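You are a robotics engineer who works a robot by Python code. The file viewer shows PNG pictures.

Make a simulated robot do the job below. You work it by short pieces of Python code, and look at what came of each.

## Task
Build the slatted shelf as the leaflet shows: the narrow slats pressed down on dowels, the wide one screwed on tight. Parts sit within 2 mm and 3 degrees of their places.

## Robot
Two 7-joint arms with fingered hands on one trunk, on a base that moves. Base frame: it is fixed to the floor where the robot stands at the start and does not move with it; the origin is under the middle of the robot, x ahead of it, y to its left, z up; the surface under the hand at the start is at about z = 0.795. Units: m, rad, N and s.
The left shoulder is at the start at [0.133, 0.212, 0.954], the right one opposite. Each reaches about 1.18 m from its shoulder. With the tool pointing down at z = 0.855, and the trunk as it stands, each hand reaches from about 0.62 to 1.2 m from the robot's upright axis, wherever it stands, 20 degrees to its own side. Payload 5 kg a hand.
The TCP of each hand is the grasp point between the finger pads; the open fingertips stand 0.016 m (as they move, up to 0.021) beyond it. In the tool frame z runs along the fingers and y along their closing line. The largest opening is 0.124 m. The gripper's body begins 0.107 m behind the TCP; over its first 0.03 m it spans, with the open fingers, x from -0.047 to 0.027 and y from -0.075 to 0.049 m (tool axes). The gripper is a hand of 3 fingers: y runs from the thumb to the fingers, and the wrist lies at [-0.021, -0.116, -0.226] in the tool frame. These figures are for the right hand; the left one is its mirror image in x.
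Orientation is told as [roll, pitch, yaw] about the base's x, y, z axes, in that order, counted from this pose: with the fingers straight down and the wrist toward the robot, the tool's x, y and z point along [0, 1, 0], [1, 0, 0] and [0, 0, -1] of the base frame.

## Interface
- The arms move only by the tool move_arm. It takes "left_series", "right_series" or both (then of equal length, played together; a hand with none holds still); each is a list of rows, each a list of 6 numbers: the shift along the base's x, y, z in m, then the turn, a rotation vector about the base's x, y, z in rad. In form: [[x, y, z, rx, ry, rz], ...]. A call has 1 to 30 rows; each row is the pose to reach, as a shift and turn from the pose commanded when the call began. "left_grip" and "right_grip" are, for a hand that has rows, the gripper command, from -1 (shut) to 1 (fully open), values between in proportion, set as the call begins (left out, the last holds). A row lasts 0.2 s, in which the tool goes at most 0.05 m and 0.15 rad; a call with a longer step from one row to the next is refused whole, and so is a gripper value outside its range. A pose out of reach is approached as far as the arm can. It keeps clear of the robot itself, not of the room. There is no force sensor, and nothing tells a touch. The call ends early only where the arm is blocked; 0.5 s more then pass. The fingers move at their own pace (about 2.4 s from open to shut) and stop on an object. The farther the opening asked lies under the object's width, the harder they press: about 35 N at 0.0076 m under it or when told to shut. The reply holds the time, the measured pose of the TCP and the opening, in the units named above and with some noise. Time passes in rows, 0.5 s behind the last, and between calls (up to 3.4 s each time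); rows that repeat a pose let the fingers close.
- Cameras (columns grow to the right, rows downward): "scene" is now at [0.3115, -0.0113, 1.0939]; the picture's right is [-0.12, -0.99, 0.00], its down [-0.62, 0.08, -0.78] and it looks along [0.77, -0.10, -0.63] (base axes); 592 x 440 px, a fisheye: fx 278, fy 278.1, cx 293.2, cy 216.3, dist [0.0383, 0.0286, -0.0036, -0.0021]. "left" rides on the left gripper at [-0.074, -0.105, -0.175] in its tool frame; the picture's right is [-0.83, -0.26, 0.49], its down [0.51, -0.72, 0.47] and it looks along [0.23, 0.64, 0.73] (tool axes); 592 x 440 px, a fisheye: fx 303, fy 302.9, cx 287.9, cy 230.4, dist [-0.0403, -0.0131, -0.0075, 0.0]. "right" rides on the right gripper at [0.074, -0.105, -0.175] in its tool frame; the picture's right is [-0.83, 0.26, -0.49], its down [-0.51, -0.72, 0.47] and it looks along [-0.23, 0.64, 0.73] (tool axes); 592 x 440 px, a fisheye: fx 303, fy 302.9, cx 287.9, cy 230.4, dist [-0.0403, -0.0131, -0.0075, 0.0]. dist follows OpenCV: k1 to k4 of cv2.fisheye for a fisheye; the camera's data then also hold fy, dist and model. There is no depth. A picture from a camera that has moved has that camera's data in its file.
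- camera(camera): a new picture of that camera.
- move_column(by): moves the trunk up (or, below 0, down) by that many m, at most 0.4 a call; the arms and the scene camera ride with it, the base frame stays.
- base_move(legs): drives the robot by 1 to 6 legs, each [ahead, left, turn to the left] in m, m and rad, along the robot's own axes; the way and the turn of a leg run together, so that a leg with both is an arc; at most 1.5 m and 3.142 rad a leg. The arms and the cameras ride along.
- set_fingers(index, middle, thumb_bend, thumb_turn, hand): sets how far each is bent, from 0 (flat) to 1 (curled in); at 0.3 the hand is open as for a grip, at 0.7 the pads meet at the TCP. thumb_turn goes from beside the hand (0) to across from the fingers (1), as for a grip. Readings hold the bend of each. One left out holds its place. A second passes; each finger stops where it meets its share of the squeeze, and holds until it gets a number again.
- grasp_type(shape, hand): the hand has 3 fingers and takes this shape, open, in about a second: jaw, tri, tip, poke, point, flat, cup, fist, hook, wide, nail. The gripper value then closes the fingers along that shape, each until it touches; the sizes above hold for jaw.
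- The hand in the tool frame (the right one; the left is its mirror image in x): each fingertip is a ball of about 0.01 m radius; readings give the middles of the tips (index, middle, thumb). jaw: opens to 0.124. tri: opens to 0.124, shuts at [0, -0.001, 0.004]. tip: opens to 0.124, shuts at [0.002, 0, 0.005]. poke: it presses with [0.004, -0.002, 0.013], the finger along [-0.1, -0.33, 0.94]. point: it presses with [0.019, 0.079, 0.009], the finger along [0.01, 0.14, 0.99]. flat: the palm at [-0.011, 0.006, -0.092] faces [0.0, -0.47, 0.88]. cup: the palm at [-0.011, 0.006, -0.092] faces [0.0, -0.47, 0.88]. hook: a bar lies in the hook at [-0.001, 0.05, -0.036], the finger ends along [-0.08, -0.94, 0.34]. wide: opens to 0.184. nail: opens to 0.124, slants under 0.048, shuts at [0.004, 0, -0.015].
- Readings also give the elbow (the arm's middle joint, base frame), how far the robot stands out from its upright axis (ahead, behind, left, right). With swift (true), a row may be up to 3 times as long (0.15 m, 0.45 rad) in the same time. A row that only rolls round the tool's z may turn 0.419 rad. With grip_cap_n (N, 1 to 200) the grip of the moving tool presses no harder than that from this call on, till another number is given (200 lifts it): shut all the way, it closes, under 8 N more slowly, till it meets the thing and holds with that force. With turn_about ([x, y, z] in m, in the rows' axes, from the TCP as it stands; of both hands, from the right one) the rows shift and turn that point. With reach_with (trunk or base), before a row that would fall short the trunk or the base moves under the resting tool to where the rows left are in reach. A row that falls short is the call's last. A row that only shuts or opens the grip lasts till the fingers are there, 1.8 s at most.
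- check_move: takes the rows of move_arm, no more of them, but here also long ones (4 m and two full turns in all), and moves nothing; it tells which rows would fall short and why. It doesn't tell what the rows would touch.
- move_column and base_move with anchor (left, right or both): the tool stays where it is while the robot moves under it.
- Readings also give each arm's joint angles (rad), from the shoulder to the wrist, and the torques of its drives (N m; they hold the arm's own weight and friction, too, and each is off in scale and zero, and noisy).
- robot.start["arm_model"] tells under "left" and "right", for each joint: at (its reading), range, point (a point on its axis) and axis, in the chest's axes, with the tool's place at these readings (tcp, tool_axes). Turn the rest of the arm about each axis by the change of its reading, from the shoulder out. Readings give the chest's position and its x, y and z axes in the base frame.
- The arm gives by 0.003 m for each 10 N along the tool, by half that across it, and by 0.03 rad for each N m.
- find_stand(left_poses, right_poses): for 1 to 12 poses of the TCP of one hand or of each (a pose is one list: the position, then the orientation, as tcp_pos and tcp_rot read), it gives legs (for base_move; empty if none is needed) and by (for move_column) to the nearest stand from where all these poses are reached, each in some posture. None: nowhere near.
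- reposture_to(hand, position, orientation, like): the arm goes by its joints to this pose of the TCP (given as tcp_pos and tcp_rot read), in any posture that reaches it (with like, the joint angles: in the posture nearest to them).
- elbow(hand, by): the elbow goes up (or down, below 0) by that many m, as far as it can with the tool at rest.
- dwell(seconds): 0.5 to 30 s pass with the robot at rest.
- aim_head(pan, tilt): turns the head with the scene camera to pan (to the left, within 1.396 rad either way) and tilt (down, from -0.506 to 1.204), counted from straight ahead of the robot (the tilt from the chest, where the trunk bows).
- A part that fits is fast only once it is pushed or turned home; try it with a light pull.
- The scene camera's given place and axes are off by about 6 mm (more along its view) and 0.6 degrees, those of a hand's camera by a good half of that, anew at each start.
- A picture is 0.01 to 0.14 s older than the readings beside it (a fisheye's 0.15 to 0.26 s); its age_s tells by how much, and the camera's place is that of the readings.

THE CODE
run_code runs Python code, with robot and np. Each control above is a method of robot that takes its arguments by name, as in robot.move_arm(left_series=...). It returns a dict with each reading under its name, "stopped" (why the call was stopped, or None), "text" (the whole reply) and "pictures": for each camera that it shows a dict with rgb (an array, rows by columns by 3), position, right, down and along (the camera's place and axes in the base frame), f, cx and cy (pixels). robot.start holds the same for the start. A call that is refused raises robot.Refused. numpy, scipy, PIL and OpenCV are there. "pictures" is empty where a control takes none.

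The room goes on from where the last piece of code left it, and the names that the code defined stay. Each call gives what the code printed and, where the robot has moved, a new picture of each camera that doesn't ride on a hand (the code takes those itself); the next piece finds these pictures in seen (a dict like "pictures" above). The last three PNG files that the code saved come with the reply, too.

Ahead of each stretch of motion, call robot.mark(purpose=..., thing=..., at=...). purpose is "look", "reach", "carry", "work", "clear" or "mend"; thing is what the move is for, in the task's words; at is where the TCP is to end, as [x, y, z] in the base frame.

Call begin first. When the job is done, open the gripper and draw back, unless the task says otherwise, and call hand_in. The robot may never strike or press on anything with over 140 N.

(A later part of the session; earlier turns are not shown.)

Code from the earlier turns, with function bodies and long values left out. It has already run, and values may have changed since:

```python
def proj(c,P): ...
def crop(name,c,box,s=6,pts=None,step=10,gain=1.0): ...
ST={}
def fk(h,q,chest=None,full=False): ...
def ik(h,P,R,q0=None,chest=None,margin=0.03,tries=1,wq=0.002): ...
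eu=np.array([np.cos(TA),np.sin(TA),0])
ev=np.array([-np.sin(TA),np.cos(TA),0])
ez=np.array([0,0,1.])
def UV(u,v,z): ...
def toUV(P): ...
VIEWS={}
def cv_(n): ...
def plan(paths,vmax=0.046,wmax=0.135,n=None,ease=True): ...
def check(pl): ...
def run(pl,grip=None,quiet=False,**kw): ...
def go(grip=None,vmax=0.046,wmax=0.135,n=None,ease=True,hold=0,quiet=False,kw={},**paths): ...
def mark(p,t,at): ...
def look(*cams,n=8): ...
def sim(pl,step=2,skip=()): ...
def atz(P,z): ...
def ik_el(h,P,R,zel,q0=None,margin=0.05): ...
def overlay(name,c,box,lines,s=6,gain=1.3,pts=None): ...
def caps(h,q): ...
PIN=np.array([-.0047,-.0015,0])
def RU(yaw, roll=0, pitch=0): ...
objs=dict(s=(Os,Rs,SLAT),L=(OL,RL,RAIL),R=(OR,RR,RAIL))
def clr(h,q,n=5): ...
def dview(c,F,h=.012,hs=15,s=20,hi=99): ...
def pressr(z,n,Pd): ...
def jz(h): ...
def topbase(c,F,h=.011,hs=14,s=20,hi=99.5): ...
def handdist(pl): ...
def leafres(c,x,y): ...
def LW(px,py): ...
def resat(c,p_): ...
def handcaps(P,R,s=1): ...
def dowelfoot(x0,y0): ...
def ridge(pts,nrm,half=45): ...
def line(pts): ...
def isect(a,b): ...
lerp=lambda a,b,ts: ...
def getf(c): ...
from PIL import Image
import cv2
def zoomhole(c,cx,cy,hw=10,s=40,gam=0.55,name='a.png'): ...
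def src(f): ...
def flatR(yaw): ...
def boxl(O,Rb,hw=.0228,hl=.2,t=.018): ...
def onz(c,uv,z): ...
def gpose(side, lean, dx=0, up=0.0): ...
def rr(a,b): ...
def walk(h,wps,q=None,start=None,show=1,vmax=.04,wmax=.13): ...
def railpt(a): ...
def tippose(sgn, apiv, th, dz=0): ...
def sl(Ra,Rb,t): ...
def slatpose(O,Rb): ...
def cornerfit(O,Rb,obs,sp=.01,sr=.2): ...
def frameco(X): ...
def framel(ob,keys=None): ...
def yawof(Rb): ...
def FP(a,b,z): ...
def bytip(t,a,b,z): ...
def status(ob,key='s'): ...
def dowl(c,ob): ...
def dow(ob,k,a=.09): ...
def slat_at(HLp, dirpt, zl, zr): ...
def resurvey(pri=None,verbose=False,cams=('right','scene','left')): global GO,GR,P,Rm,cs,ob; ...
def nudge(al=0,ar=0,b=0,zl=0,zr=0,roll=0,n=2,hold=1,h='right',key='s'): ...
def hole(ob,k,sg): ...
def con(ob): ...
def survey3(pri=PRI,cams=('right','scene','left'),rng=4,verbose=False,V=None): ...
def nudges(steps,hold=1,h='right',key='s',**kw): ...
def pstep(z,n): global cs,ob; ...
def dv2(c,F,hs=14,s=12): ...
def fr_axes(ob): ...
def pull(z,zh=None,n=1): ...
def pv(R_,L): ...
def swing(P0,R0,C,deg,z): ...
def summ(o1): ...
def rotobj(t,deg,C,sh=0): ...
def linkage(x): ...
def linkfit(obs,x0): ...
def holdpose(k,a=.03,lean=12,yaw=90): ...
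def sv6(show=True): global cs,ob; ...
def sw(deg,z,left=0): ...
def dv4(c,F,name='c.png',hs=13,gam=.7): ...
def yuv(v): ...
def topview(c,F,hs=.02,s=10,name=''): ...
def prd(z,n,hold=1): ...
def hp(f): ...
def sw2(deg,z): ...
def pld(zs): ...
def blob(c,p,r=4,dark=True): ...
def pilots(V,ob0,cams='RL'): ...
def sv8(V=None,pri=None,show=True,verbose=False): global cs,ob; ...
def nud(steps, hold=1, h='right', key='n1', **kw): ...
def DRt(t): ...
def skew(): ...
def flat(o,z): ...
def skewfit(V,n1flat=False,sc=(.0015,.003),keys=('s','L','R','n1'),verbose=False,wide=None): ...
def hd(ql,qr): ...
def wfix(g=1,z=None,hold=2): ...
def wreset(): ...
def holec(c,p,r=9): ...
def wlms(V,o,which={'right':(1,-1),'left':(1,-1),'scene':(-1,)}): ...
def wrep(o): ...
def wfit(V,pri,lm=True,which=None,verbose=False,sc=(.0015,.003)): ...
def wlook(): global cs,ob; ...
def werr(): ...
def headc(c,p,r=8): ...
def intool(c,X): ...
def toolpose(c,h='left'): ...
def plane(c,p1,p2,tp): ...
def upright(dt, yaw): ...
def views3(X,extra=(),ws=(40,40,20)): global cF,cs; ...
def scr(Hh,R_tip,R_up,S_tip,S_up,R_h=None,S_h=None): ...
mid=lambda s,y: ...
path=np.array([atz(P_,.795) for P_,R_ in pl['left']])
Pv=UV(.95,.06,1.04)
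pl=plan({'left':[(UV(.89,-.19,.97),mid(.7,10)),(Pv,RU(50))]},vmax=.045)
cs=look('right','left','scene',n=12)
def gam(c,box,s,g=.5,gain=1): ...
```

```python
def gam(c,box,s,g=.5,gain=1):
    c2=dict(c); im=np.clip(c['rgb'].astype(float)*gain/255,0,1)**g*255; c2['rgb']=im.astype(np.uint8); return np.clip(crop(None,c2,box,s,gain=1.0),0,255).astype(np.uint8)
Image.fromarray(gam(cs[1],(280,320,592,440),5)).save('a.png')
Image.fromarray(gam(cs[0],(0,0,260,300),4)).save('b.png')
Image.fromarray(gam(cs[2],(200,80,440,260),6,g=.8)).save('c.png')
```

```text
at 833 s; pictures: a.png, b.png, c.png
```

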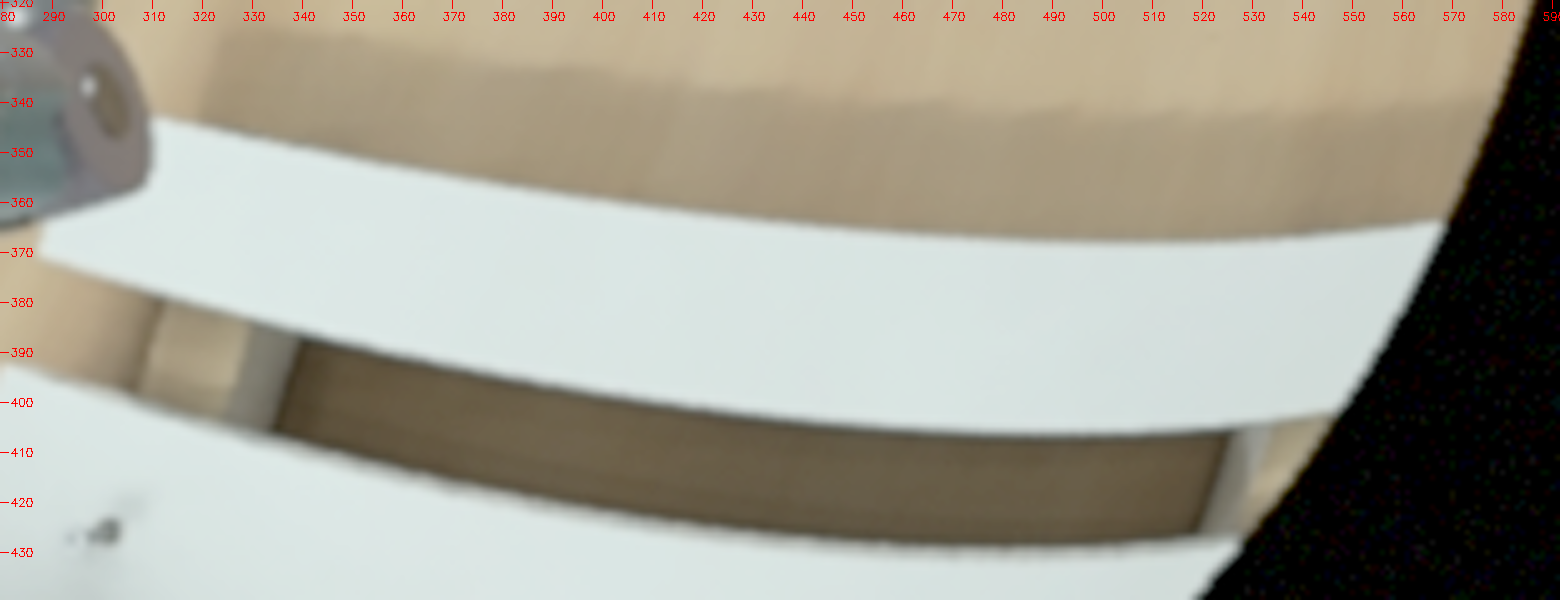

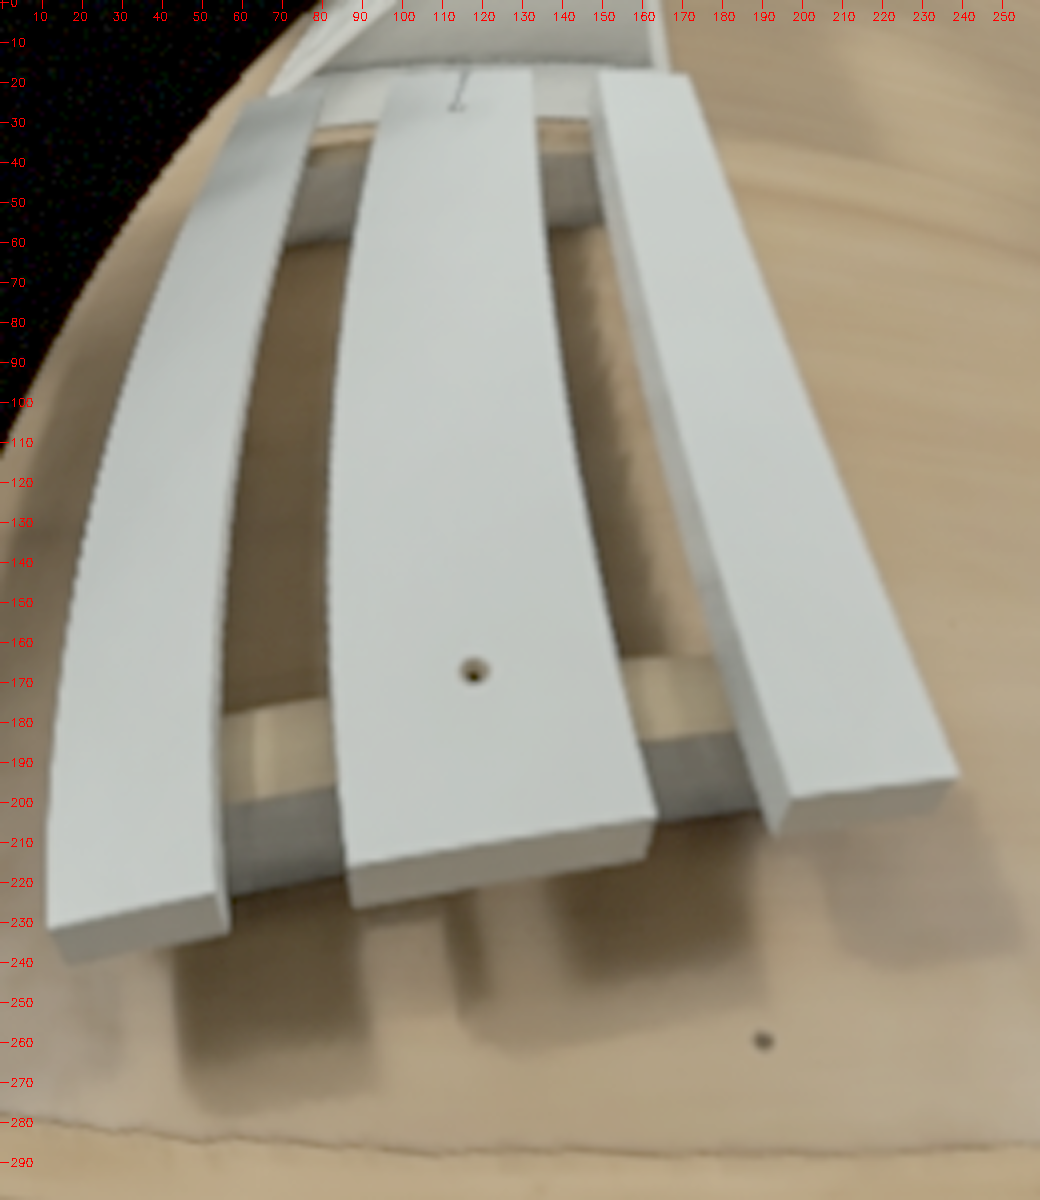

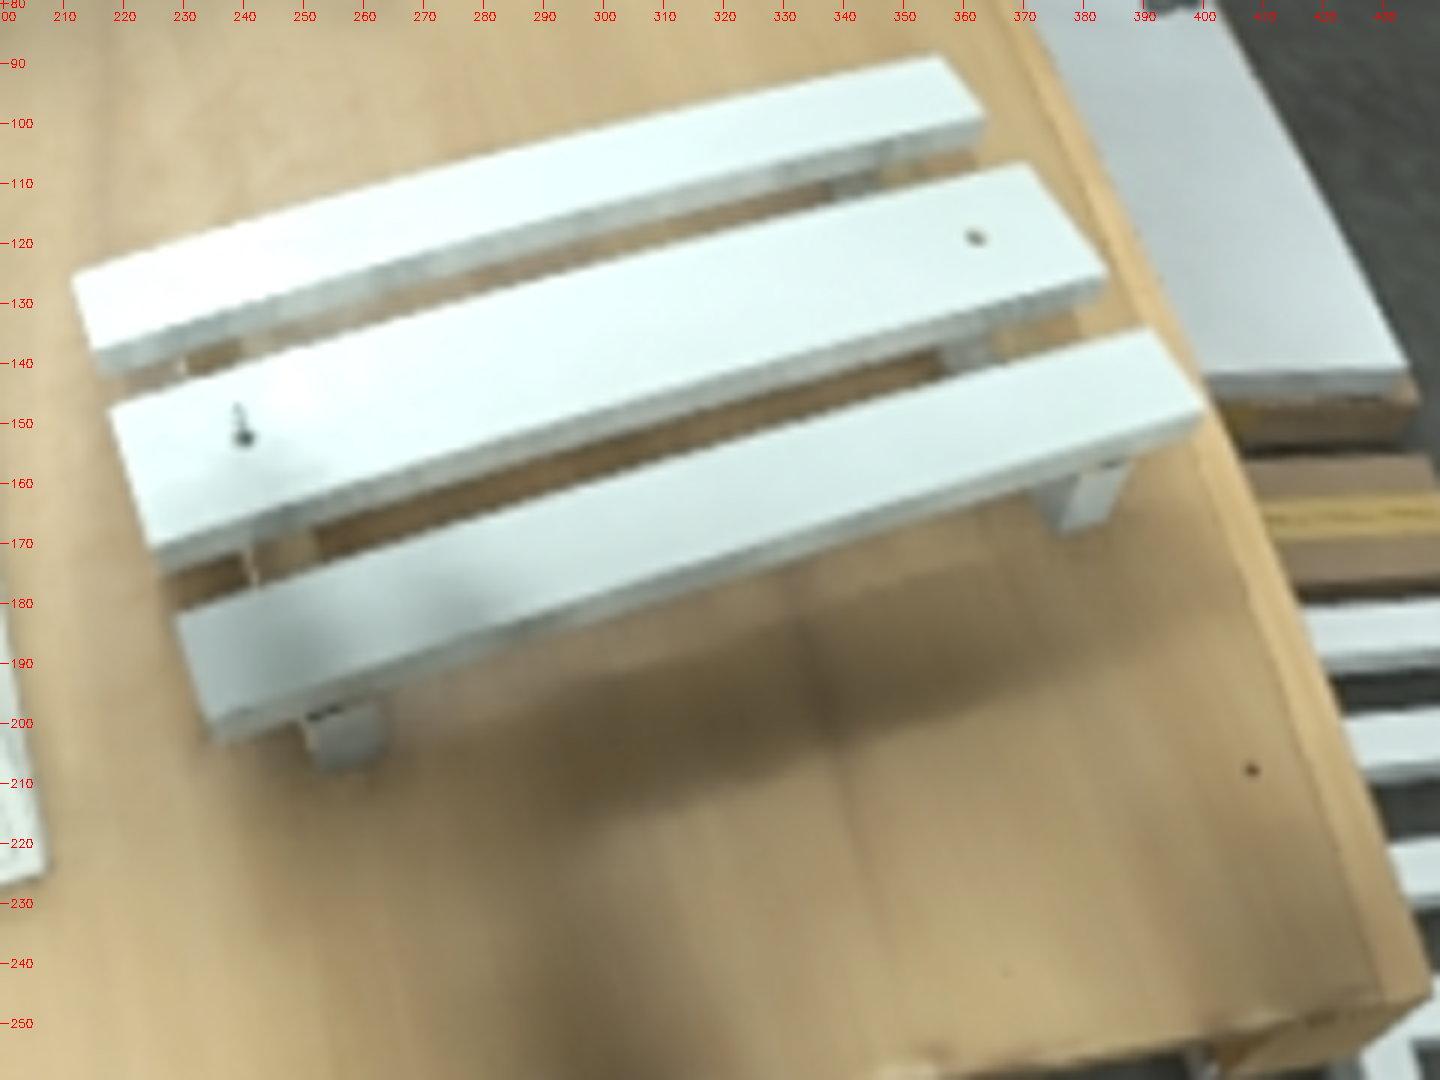

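```python
def blocked(c,X):
    o=np.array(c['position']); bl=np.zeros(len(X),bool)
    for k in ('L','R','s','n1','w'):
        O,Rb,m=objs[k]; h=np.array([.115,.0125,.02]) if k in 'LR' else np.array([.2,.0353 if k=='w' else .0228,.009]); C=O-Rb[:,2]*h[2]
        a=(o-C)@Rb; d=(X-o)@Rb
        with np.errstate(divide='ignore',invalid='ignore'):
            t1=(-h-a)/d; t2=(h-a)/d
        tn=np.minimum(t1,t2).max(1); tf=np.maximum(t1,t2).min(1); bl|=(tn<tf)&(tn<1)&(tf>0)
    return bl
def seenmask(c,X):
    p=proj(c,X); inside=(p[:,0]>2)&(p[:,0]<589)&(p[:,1]>2)&(p[:,1]<437)&((X-np.array(c['position']))@np.array(c['along'])>0)
    pi=np.clip(p.round().astype(int),0,[591,439]); col=c['rgb'][pi[:,1],pi[:,0]].astype(float)
    return inside&~blocked(c,X)&(col[:,0]>1.25*col[:,2])&(col[:,0]>25),col
uu,vv=np.meshgrid(np.arange(1.35,.55,-.002),np.arange(.85,-.36,-.002),indexing='ij')
Xg=uu.ravel()[:,None]*eu+vv.ravel()[:,None]*ev+.797*ez
def cover(names,fn):
    out=np.zeros((len(Xg),3)); best=np.full(len(Xg),9.)
    for nm in names:
        c=cv_(nm); m,col=seenmask(c,Xg); dist=np.linalg.norm(Xg-np.array(c['position']),axis=1); m&=dist<best; out[m]=col[m]; best[m]=dist[m]
    out[best>8]=[0,0,160]; im=cv2.resize((np.clip(out/255,0,1)**.7*255).reshape(*uu.shape,3).astype(np.uint8),None,fx=2.5,fy=2.5)
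    for u in np.arange(.6,1.35,.1): cv2.putText(im,'%.1f'%u,(0,int((1.35-u)/.002*2.5)),0,.5,(255,255,255))
    for v in np.arange(-.3,.85,.1): cv2.putText(im,'%.1f'%v,(int((.85-v)/.002*2.5),15),0,.5,(255,255,255))
    Image.fromarray(im).save(fn)
cover(['R210','L210','S210','R211','L211','S211'],'a.png')
```

```text
at 833 s; pictures: a.png
```

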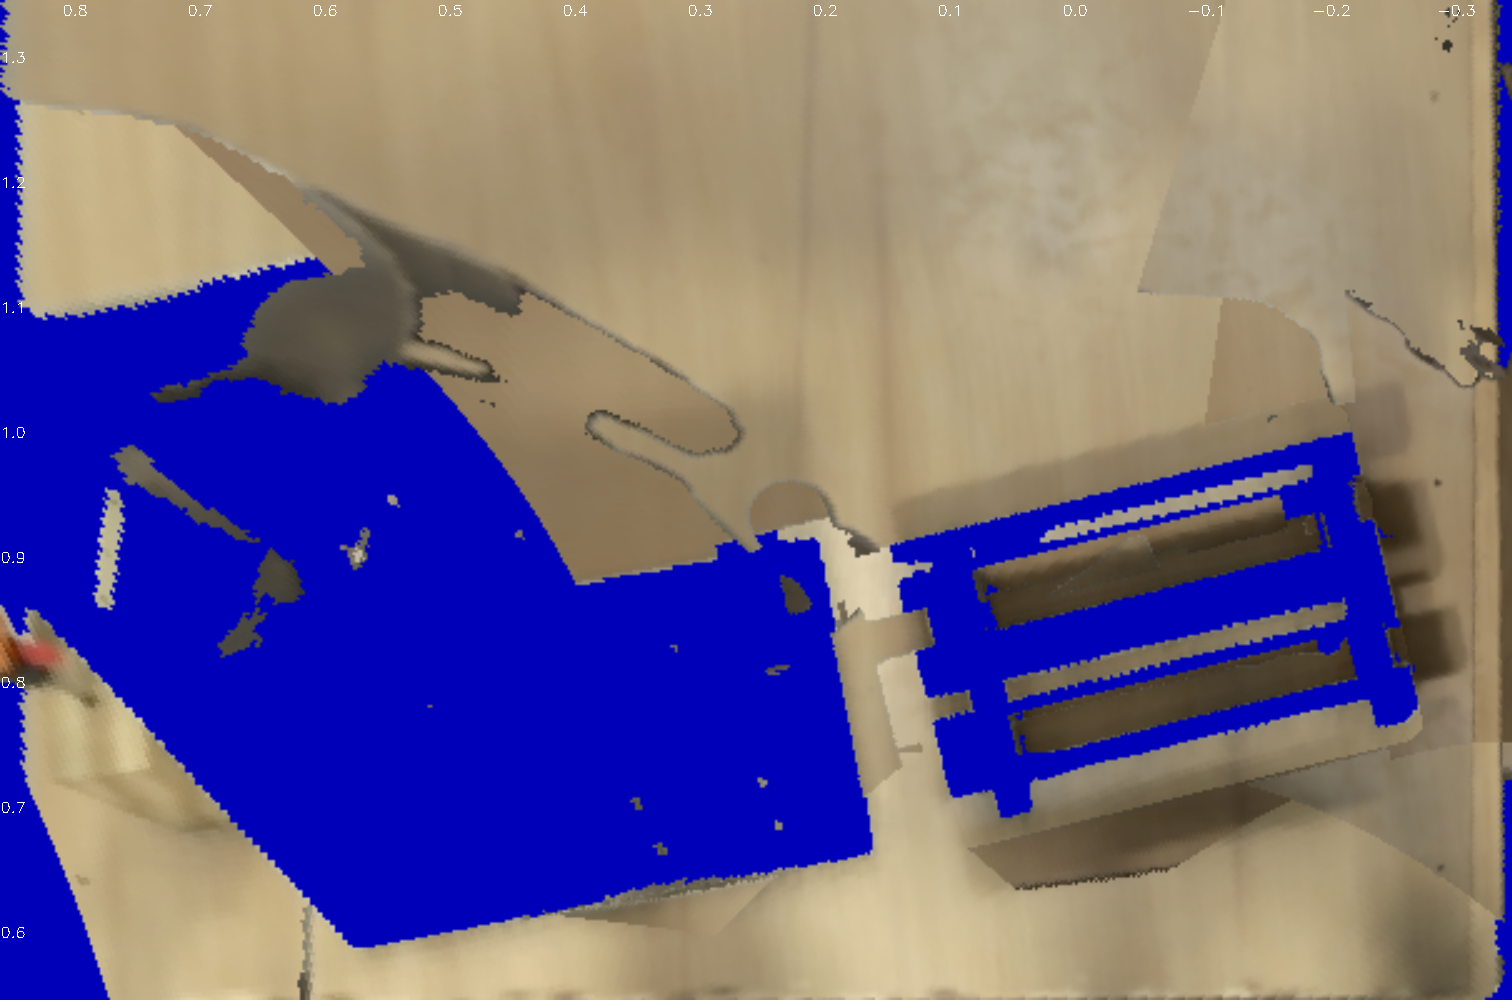

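```python
Pv=UV(.96,.38,1.075)
mark('mend','screw',Pv)
pl=plan({'left':[(UV(.97,.2,1.08),RU(62)),(Pv,RU(80))]},vmax=.045); sim(pl)
pl['left']+=[pl['left'][-1]]*2
run(pl)
cs=look('left','scene','right',n=12)
crop('b.png',cs[0],(0,0,592,440),2,gain=1.2)
crop('c.png',cs[0],(240,140,520,440),4,gain=1.4)
```

```text
left ['98 fing/le', '87 thumb/le', '96 thumb/le', '102 thumb/le', '103 thumb/le'] 
  q [ 2.3975  0.7336 -1.8266  1.6576  1.25   -1.8618  2.0961] elbow [0.5766 0.5503 1.3189]
left t 835.9 uv [0.9604 0.3799 1.0764] rpy [-0.4   0.11 57.7 ] err mm [ 0.4 -0.1  1.4] mrad [-3.2 -6.5 -5.3] w 0.0195 
   q [ 2.457  0.723 -1.911  1.658  1.295 -1.808  2.11 ] elbow uv [0.5753 0.5459 1.3408] tq [57.9  -7.71 24.77 -5.58 -1.21 -0.69  0.27]
['L212', 'S212', 'R212']
at 836 s; pictures: scene, b.png, c.png
```

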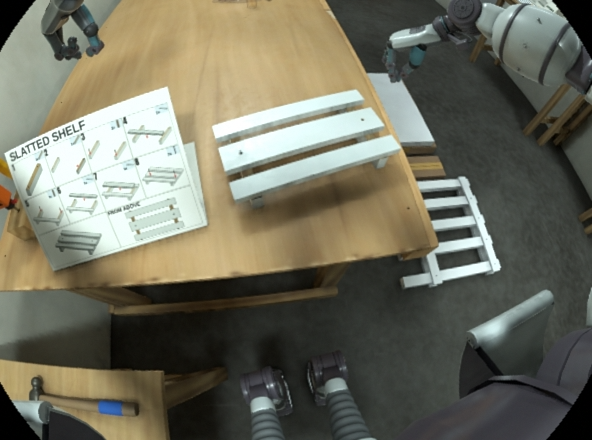

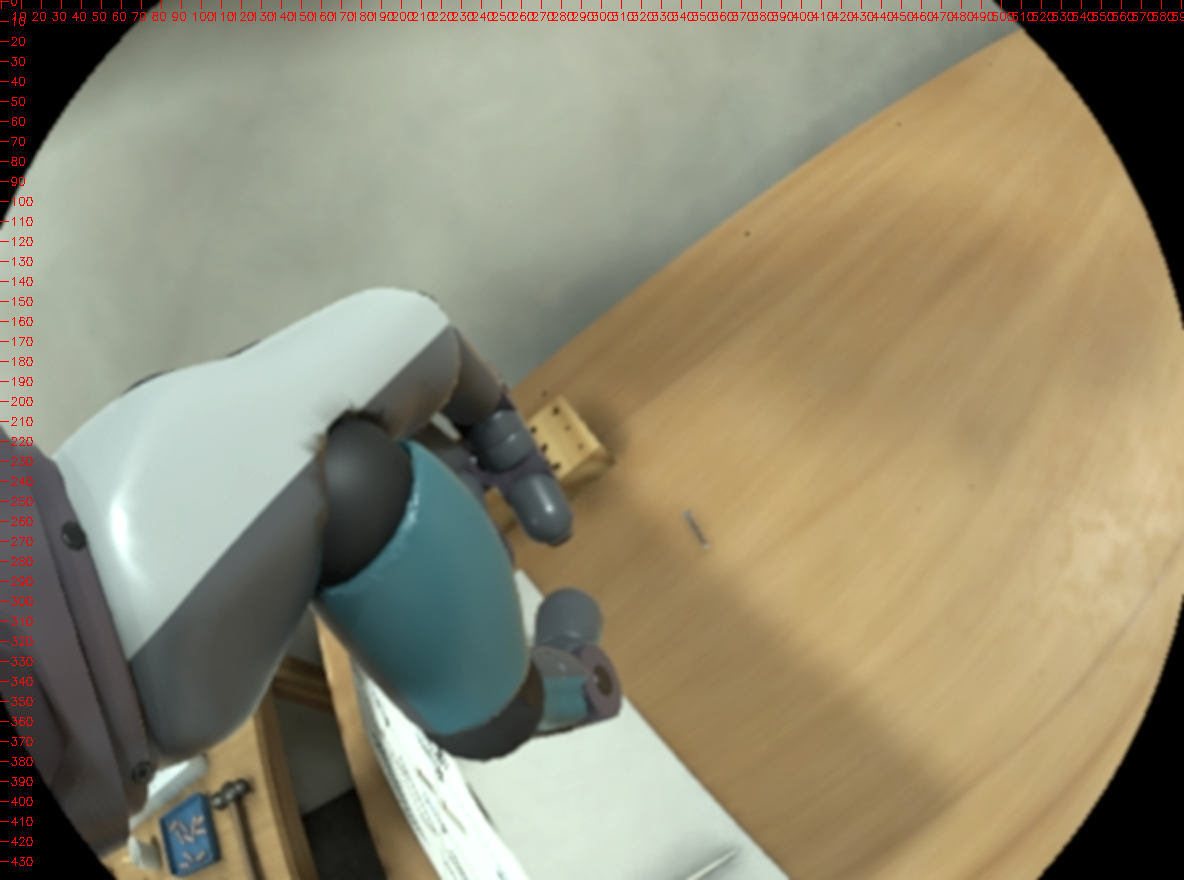

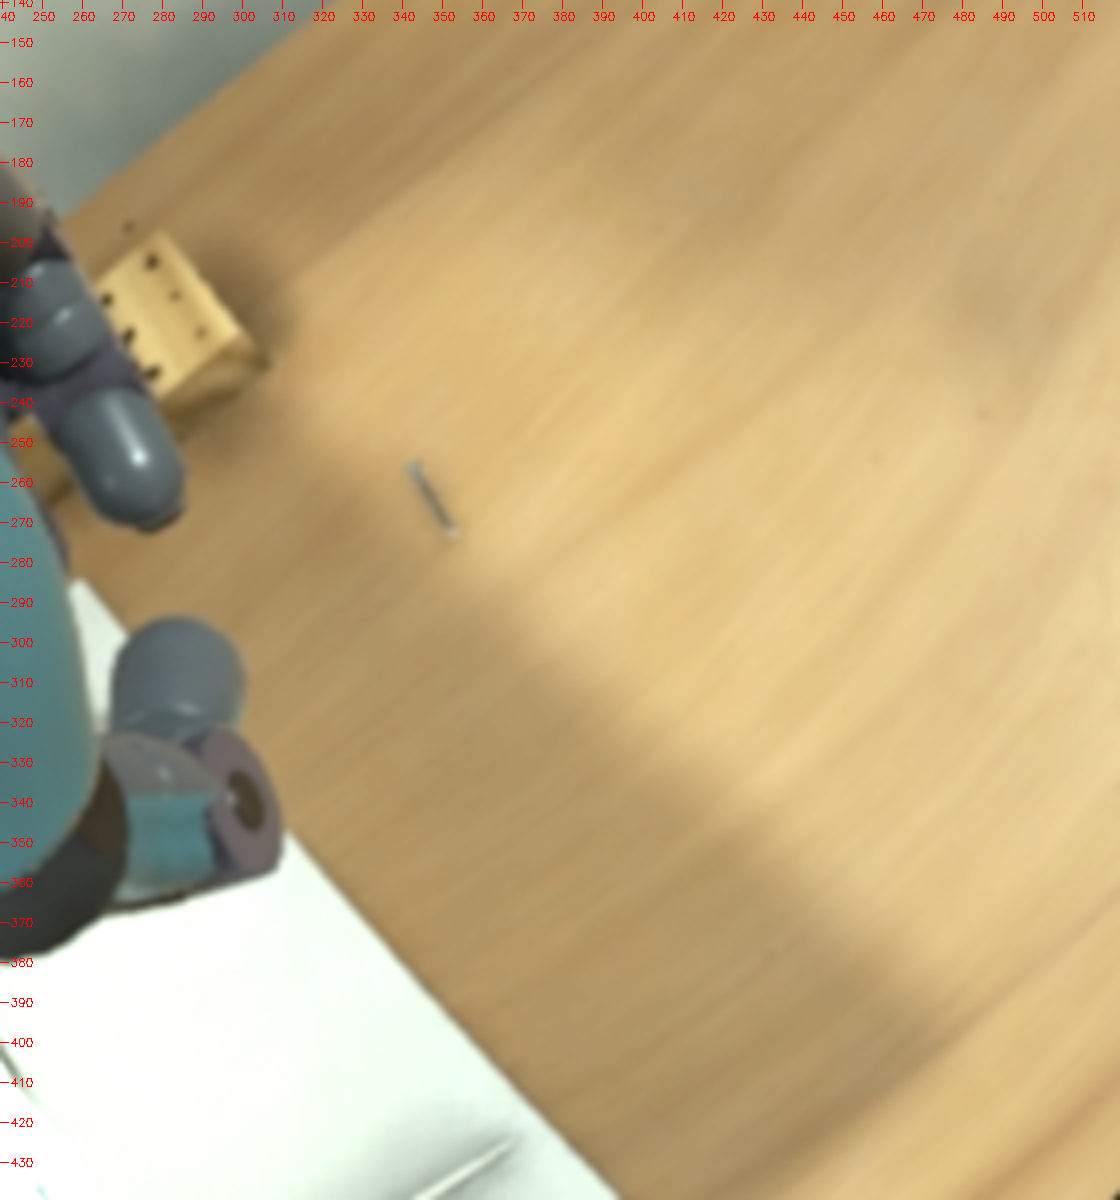

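```python
c=cv_(cs[0]); A_=onz(c,np.array([342.3,255.5]),.798); B_=onz(c,np.array([352.8,273.5]),.798); print(toUV(A_),toUV(B_),np.linalg.norm(A_-B_),yuv(B_-A_))
crop('a.png',c,(328,245,368,285),22,gain=1.2)
```

```text
[1.0023 0.5507 0.798 ] [0.9983 0.5091 0.798 ] 0.041805129621014236 -95.49763556461971
at 836 s; pictures: a.png
```

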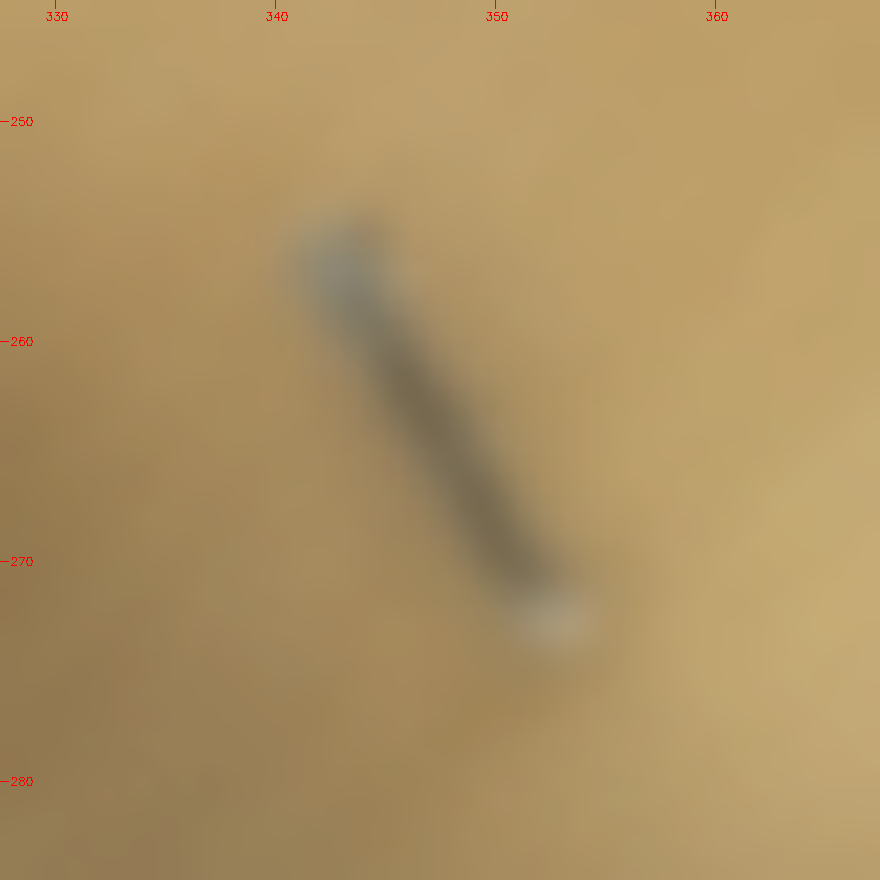

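```python
SC=(A_+B_)/2
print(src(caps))
for y in (-5,10,20,30,45,60):
    for zel in (1.2,1.26,1.32):
        Pq=atz(SC,.788)-RU(y)@PIN; q,e=ik_el('left',Pq,RU(y),zel,np.array([2.2,1.0,-2.0,1.5,1.0,-.8,1.0])); print(y,zel,np.round(q,2),round(e*1e3,1),np.round(toUV(fk('left',q,full=True)[2][3]),2),clr('left',q,3))
for y in (175,160,150):
    Pq=atz(SC,.788)-RU(y)@PIN; q,e=ik('left',Pq,RU(y),tries=15); print(y,np.round(q,2),round(e*1e3,1))
print(ST['chest_pos'] if 'chest_pos' in ST else [k for k in ST], toUV(fk('left',np.array(ST['left_joint angles']),full=True)[2][1]))
```

```text
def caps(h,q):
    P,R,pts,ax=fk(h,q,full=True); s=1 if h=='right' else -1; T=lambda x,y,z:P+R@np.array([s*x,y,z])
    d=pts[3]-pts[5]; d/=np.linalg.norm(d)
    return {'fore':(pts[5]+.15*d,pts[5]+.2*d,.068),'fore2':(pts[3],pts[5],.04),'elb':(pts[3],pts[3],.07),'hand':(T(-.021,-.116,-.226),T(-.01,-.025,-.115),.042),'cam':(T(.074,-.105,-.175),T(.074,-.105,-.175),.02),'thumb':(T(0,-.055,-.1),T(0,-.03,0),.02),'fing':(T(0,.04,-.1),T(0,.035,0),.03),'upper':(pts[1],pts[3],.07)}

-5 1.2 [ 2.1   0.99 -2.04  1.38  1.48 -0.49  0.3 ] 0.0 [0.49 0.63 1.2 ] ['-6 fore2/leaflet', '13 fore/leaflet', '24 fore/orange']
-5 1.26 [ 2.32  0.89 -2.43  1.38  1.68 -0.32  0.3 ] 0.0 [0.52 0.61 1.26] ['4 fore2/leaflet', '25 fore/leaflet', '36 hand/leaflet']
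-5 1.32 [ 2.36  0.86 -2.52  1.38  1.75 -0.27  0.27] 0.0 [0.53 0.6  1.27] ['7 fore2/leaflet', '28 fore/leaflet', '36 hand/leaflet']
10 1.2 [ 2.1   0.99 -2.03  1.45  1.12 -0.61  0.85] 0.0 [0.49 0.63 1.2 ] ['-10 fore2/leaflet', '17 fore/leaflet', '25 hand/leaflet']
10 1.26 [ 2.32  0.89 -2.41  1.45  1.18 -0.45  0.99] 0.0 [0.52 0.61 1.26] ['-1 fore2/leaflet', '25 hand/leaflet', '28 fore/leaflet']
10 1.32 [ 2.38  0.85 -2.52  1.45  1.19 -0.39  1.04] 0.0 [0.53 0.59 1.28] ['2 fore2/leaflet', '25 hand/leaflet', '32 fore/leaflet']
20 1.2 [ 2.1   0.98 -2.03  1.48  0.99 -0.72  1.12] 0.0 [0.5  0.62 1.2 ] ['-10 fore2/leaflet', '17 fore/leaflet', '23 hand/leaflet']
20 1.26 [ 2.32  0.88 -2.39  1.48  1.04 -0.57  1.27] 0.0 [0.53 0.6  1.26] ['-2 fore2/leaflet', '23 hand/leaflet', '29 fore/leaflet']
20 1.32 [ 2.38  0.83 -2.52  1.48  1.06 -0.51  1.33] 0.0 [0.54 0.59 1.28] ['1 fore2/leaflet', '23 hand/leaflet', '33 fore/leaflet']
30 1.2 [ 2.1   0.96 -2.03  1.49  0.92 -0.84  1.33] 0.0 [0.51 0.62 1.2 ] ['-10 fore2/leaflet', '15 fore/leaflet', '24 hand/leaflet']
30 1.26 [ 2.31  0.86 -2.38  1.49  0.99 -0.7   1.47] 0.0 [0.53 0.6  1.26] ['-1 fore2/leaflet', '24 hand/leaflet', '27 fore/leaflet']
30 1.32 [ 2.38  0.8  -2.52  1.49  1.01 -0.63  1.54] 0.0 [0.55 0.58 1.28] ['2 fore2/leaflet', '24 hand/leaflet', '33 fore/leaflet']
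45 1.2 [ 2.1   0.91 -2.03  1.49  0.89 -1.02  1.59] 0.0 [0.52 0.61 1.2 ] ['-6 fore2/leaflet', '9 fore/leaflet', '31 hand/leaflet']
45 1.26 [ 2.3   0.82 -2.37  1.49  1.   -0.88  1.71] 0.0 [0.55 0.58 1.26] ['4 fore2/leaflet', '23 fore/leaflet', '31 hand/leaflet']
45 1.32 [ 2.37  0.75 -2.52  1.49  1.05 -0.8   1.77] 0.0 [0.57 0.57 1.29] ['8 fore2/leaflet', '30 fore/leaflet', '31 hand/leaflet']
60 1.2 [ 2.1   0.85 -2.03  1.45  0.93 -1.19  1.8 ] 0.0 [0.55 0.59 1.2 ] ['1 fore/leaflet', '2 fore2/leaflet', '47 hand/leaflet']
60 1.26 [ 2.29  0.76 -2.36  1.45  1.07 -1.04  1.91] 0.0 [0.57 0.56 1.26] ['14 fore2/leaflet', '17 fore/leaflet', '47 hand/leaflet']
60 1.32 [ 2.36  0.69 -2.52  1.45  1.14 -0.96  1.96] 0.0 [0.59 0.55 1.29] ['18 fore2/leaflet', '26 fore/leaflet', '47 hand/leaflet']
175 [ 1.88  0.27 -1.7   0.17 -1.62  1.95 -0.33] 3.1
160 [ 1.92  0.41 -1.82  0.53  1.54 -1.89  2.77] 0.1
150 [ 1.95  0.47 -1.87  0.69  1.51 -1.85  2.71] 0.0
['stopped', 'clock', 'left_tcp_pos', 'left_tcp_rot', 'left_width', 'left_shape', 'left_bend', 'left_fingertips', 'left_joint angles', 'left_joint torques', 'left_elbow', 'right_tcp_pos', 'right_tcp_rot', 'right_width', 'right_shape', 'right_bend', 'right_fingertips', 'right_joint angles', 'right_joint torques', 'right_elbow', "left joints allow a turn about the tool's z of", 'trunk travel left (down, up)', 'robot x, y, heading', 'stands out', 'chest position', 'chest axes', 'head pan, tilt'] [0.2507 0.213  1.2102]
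at 836 s; pictures: none, as the robot has not moved
```

```python
print(ST['trunk travel left (down, up)'],ST['chest position'],ST['chest axes'],ST['robot x, y, heading'])
for y in (165,160,150,140):
    Pq=atz(SC,.788)-RU(y)@PIN
    for zel in (1.05,1.12,1.2):
        q,e=ik_el('left',Pq,RU(y),zel,np.array([1.92,.41,-1.82,.53,1.54,-1.89,2.77])); print(y,zel,np.round(q,2),round(e*1e3,1),np.round(toUV(fk('left',q,full=True)[2][3]),2),clr('left',q,3))
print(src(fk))
for k in ('S0','S3','S10','S20','S51','S100','S212'):
    if k in VIEWS and 'st' in VIEWS[k]: st=VIEWS[k]['st']; print(k,st.get('chest position'),st.get('chest axes'),st.get('trunk travel left (down, up)'))
```

```text
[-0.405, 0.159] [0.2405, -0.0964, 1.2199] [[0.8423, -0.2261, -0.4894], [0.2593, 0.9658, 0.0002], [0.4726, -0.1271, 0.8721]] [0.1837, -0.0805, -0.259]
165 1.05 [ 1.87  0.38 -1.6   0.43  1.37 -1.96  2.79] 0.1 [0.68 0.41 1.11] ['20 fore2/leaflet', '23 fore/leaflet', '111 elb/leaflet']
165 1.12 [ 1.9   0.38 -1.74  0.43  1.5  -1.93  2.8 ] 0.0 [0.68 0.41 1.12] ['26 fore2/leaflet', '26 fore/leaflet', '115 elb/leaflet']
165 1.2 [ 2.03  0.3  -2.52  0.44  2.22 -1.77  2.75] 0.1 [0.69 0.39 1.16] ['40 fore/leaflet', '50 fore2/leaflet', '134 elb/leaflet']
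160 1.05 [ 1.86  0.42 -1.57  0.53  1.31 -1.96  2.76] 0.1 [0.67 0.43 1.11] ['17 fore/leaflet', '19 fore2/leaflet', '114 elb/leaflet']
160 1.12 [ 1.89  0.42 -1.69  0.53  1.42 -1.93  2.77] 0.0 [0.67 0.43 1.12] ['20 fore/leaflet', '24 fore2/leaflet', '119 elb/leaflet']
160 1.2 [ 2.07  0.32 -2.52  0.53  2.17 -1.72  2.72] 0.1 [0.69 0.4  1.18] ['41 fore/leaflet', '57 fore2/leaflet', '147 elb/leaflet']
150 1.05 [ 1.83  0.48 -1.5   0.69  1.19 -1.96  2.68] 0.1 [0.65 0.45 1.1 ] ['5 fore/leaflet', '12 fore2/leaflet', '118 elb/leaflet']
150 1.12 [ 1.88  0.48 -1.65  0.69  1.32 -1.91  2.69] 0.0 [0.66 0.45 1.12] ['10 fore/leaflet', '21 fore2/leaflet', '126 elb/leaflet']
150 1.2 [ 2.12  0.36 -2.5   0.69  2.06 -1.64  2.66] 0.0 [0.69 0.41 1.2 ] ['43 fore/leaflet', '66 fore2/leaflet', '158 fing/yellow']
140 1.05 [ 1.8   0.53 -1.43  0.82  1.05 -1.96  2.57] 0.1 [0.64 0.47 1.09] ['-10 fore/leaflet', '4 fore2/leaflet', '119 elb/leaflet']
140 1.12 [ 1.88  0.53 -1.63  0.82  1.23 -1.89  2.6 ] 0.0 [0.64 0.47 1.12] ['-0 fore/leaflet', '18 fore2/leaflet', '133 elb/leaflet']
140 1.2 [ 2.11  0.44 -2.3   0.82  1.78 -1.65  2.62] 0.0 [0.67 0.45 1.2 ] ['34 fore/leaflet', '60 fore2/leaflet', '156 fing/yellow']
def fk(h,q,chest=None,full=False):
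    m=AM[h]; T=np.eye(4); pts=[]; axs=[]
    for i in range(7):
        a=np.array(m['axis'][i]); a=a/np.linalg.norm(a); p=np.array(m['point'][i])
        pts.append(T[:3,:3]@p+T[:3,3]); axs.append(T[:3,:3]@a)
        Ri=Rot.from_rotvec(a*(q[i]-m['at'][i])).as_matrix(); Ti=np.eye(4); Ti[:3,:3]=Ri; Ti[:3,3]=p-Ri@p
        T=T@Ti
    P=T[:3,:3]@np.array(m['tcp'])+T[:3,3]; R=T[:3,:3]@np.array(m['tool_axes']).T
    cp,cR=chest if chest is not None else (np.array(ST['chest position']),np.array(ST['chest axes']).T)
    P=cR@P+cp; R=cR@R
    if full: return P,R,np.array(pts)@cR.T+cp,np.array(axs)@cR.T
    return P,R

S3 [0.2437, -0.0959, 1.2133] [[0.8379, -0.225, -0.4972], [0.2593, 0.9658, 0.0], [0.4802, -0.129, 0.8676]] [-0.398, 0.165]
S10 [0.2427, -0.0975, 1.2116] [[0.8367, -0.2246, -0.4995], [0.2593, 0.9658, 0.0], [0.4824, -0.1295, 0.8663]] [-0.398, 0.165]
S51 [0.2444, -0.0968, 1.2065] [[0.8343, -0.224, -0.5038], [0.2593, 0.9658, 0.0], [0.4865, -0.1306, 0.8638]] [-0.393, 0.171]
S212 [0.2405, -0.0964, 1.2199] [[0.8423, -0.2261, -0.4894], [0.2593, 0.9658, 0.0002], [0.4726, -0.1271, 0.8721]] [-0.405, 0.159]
at 836 s; pictures: none, as the robot has not moved
```

```python
YK=162; Rk=RU(YK); Pk=atz(SC,.788)-Rk@PIN
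wps=[(atz(Pk,1.02)-.04*ev,RU(120)),(atz(Pk,.95),RU(150)),(atz(Pk,.88),Rk),(Pk,Rk)]
q,p=walk('left',wps,show=2)
check(plan({'left':wps}))
for z in (.95,.90,.86,.82):
    q,e=ik_el('left',atz(Pk,z),Rk,1.3,np.array([2.07,.32,-2.5,.53,2.17,-1.72,2.72]),margin=.08); print(z,np.round(q,2),round(e*1e3,1),np.round(toUV(fk('left',q,full=True)[2][3]),2),clr('left',q,3))
```

```text
0 [0.97  0.404 1.068] [ 2.44  0.71 -1.92  1.57  1.31 -1.84  2.16] dq 0.09 e 0.0 115 thumb/le el [0.58 0.54 1.33]
2 [0.987 0.446 1.05 ] [ 2.39  0.67 -1.93  1.4   1.35 -1.89  2.27] dq 0.09 e 0.0 127 fing/le el [0.6  0.53 1.32]
4 [0.996 0.478 1.027] [ 2.33  0.63 -1.93  1.23  1.41 -1.94  2.39] dq 0.08 e 0.0 130 fing/le el [0.61 0.51 1.3 ]
6 [0.998 0.504 1.001] [ 2.27  0.6  -1.92  1.07  1.47 -1.98  2.53] dq 0.08 e 0.0 127 fing/le el [0.63 0.5  1.28]
8 [0.997 0.524 0.967] [ 2.22  0.55 -1.96  0.9   1.58 -1.99  2.67] dq 0.09 e 0.0 122 fing/le el [0.64 0.48 1.26]
10 [0.997 0.526 0.904] [ 2.12  0.49 -1.95  0.72  1.67 -1.97  2.81] dq 0.09 e 0.0 101 fore/le el [0.66 0.46 1.21]
12 [0.997 0.526 0.827] [ 2.01  0.43 -1.95  0.58  1.68 -1.91  2.82] dq 0.06 e 0.0 50 fore/le el [0.67 0.44 1.16]
13 [0.997 0.526 0.788] [ 1.95  0.39 -1.95  0.49  1.67 -1.87  2.78] dq 0.09 e 0.0 28 fore/le el [0.68 0.42 1.14]
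every row is in reach
left fingertips at the last pose, as now bent (base frame): [[1.11, 0.131, 0.803], [1.116, 0.102, 0.845], [1.14, 0.103, 0.804]]
0.95 [ 2.31  0.39 -2.49  0.7   2.15 -1.87  2.79] 0.0 [0.67 0.43 1.28] ['114 fing/leaflet', '157 fore/leaflet', '160 hand/leaflet']
0.9 [ 2.24  0.38 -2.49  0.67  2.15 -1.82  2.79] 0.1 [0.68 0.42 1.26] ['114 fing/leaflet', '120 fore/leaflet', '146 fore2/leaflet']
0.86 [ 2.18  0.36 -2.49  0.63  2.15 -1.79  2.78] 0.1 [0.68 0.42 1.23] ['90 fore/leaflet', '115 fore2/leaflet', '123 fing/leaflet']
0.82 [ 2.12  0.34 -2.49  0.57  2.16 -1.76  2.76] 0.2 [0.69 0.41 1.2 ] ['62 fore/leaflet', '82 fore2/leaflet', '141 fing/leaflet']
at 836 s; pictures: scene
```

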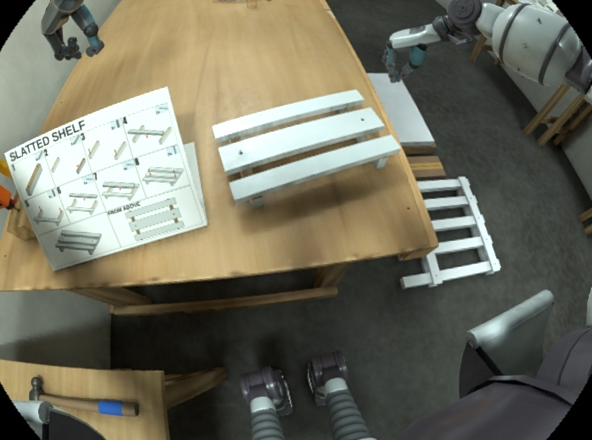

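```python
mark('mend','screw',Pk)
go(left=wps[:3],hold=2)
print(clr('left',np.array(ST['left_joint angles']),3))
c=cv_(look('left',n=12)); 
overlay('a.png',c,(0,0,592,440),[],s=2,pts=[A_,B_],gain=1.2)
m=proj(c,SC[None])[0].round().astype(int); crop('b.png',c,(m[0]-40,m[1]-40,m[0]+40,m[1]+40),11,pts=proj(c,np.array([A_,B_])),gain=1.3)
```

```text
left t 838.9 uv [0.9957 0.5269 0.8802] rpy [  0.17   0.   139.8 ] err mm [-1.6  1.   0.2] mrad [-2.9  0.9 -3.5] w 0.0195 
   q [ 2.094  0.468 -1.995  0.67   1.733 -1.946  2.845] elbow uv [0.6662 0.4534 1.2007] tq [72.    0.27 12.63 -5.98 -0.58 -1.22  0.31]
['85 fore/leaflet', '106 fore2/leaflet', '116 fing/leaflet']
['L213']
at 839 s; pictures: scene, a.png, b.png
```

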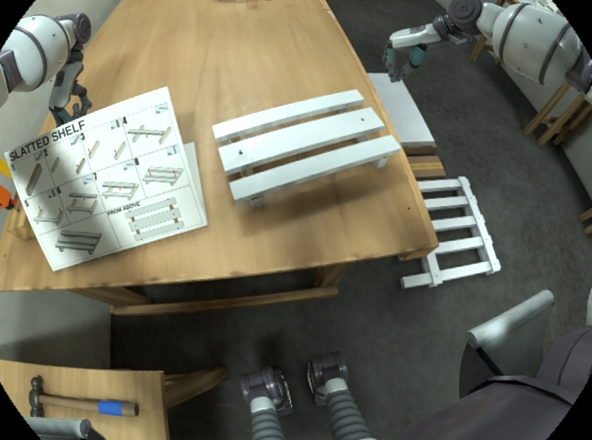

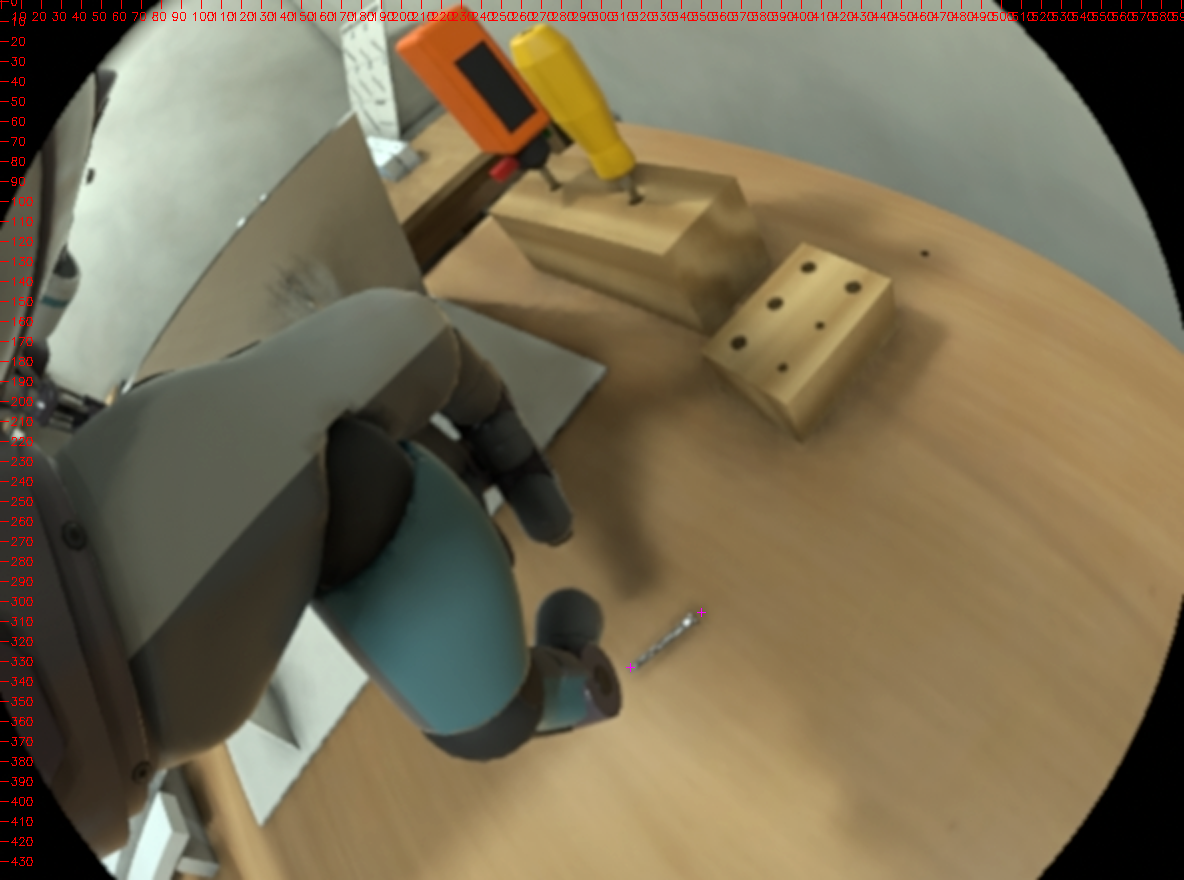

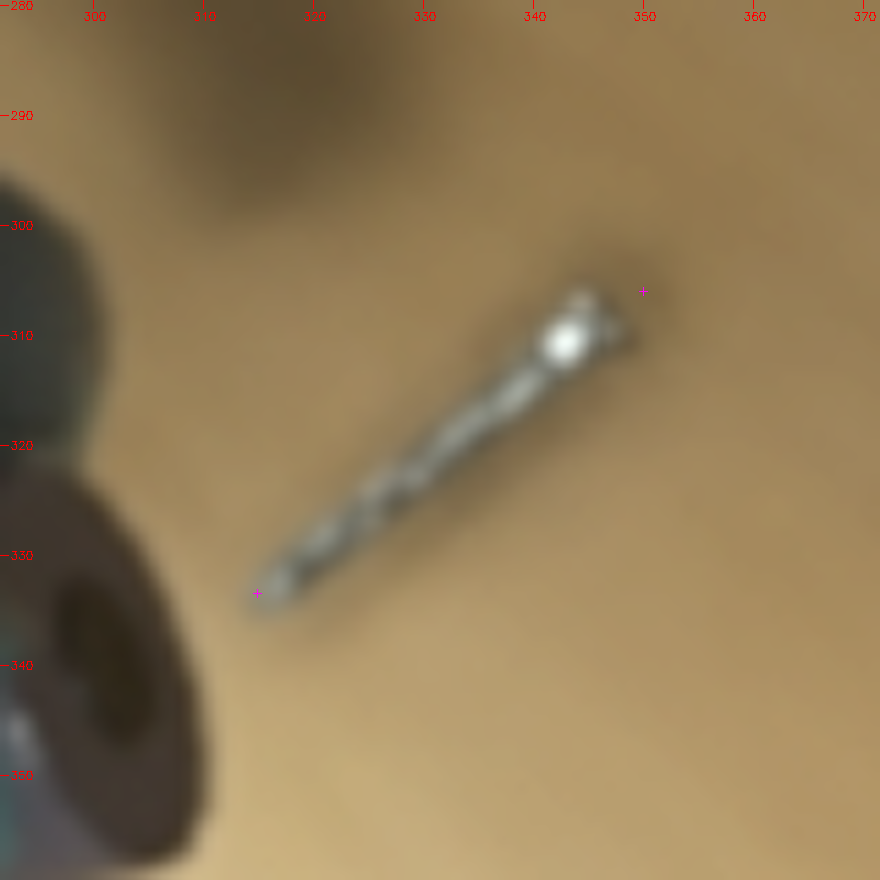

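```python
A_=onz(c,np.array([346.4,307.9]),.7985); B_=onz(c,np.array([315,334.6]),.7965); print(toUV(A_),toUV(B_),np.linalg.norm(A_-B_),yuv(B_-A_))
ds=(A_-B_)*[1,1,0]; ds/=np.linalg.norm(ds); Gp=B_+.009*ds
PINS=np.array([-.0045,-.002,0]); Rk=RU(164); Pk=atz(Gp,.79)-Rk@PINS
pl=plan({'left':[(atz(Pk,.84),Rk),(atz(Pk,.812),Rk)]},vmax=.03); check(pl)
pl['left']+=[pl['left'][-1]]*2
run(pl,{'left':2*.016/.124-1}); print(clr('left',np.array(ST['left_joint angles']),3),ST['left_fingertips'])
c=cv_(look('left',n=8)); 
m=proj(c,Gp[None])[0].round().astype(int); crop('b.png',c,(m[0]-45,m[1]-55,m[0]+55,m[1]+45),9,pts=proj(c,np.array([A_,B_,Gp])),gain=1.3)
```

```text
[1.0013 0.5471 0.7985] [0.9985 0.5082 0.7965] 0.03911402541340984 -94.17508400172207
every row is in reach
left fingertips at the last pose, as now bent (base frame): [[1.103, 0.119, 0.827], [1.111, 0.09, 0.869], [1.134, 0.093, 0.828]]
left t 840.2 uv [0.9949 0.5124 0.8126] rpy [  0.11   0.06 141.92] err mm [-1.1 -1.   0.6] mrad [-2.2 -0.4 -1.4] w 0.0153 
   q [ 2.012  0.422 -2.005  0.602  1.761 -1.881  2.876] elbow uv [0.6755 0.4341 1.1578] tq [72.35  2.09 11.83 -6.24 -0.44 -1.25  0.35]
['44 fore/leaflet', '59 fore2/leaflet', '141 fing/leaflet'] [[-0.005, 0.0178, -0.0139], [0.0129, -0.0049, -0.0578], [-0.0028, -0.019, -0.0155]]
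['L214']
at 840 s; pictures: scene, b.png
```

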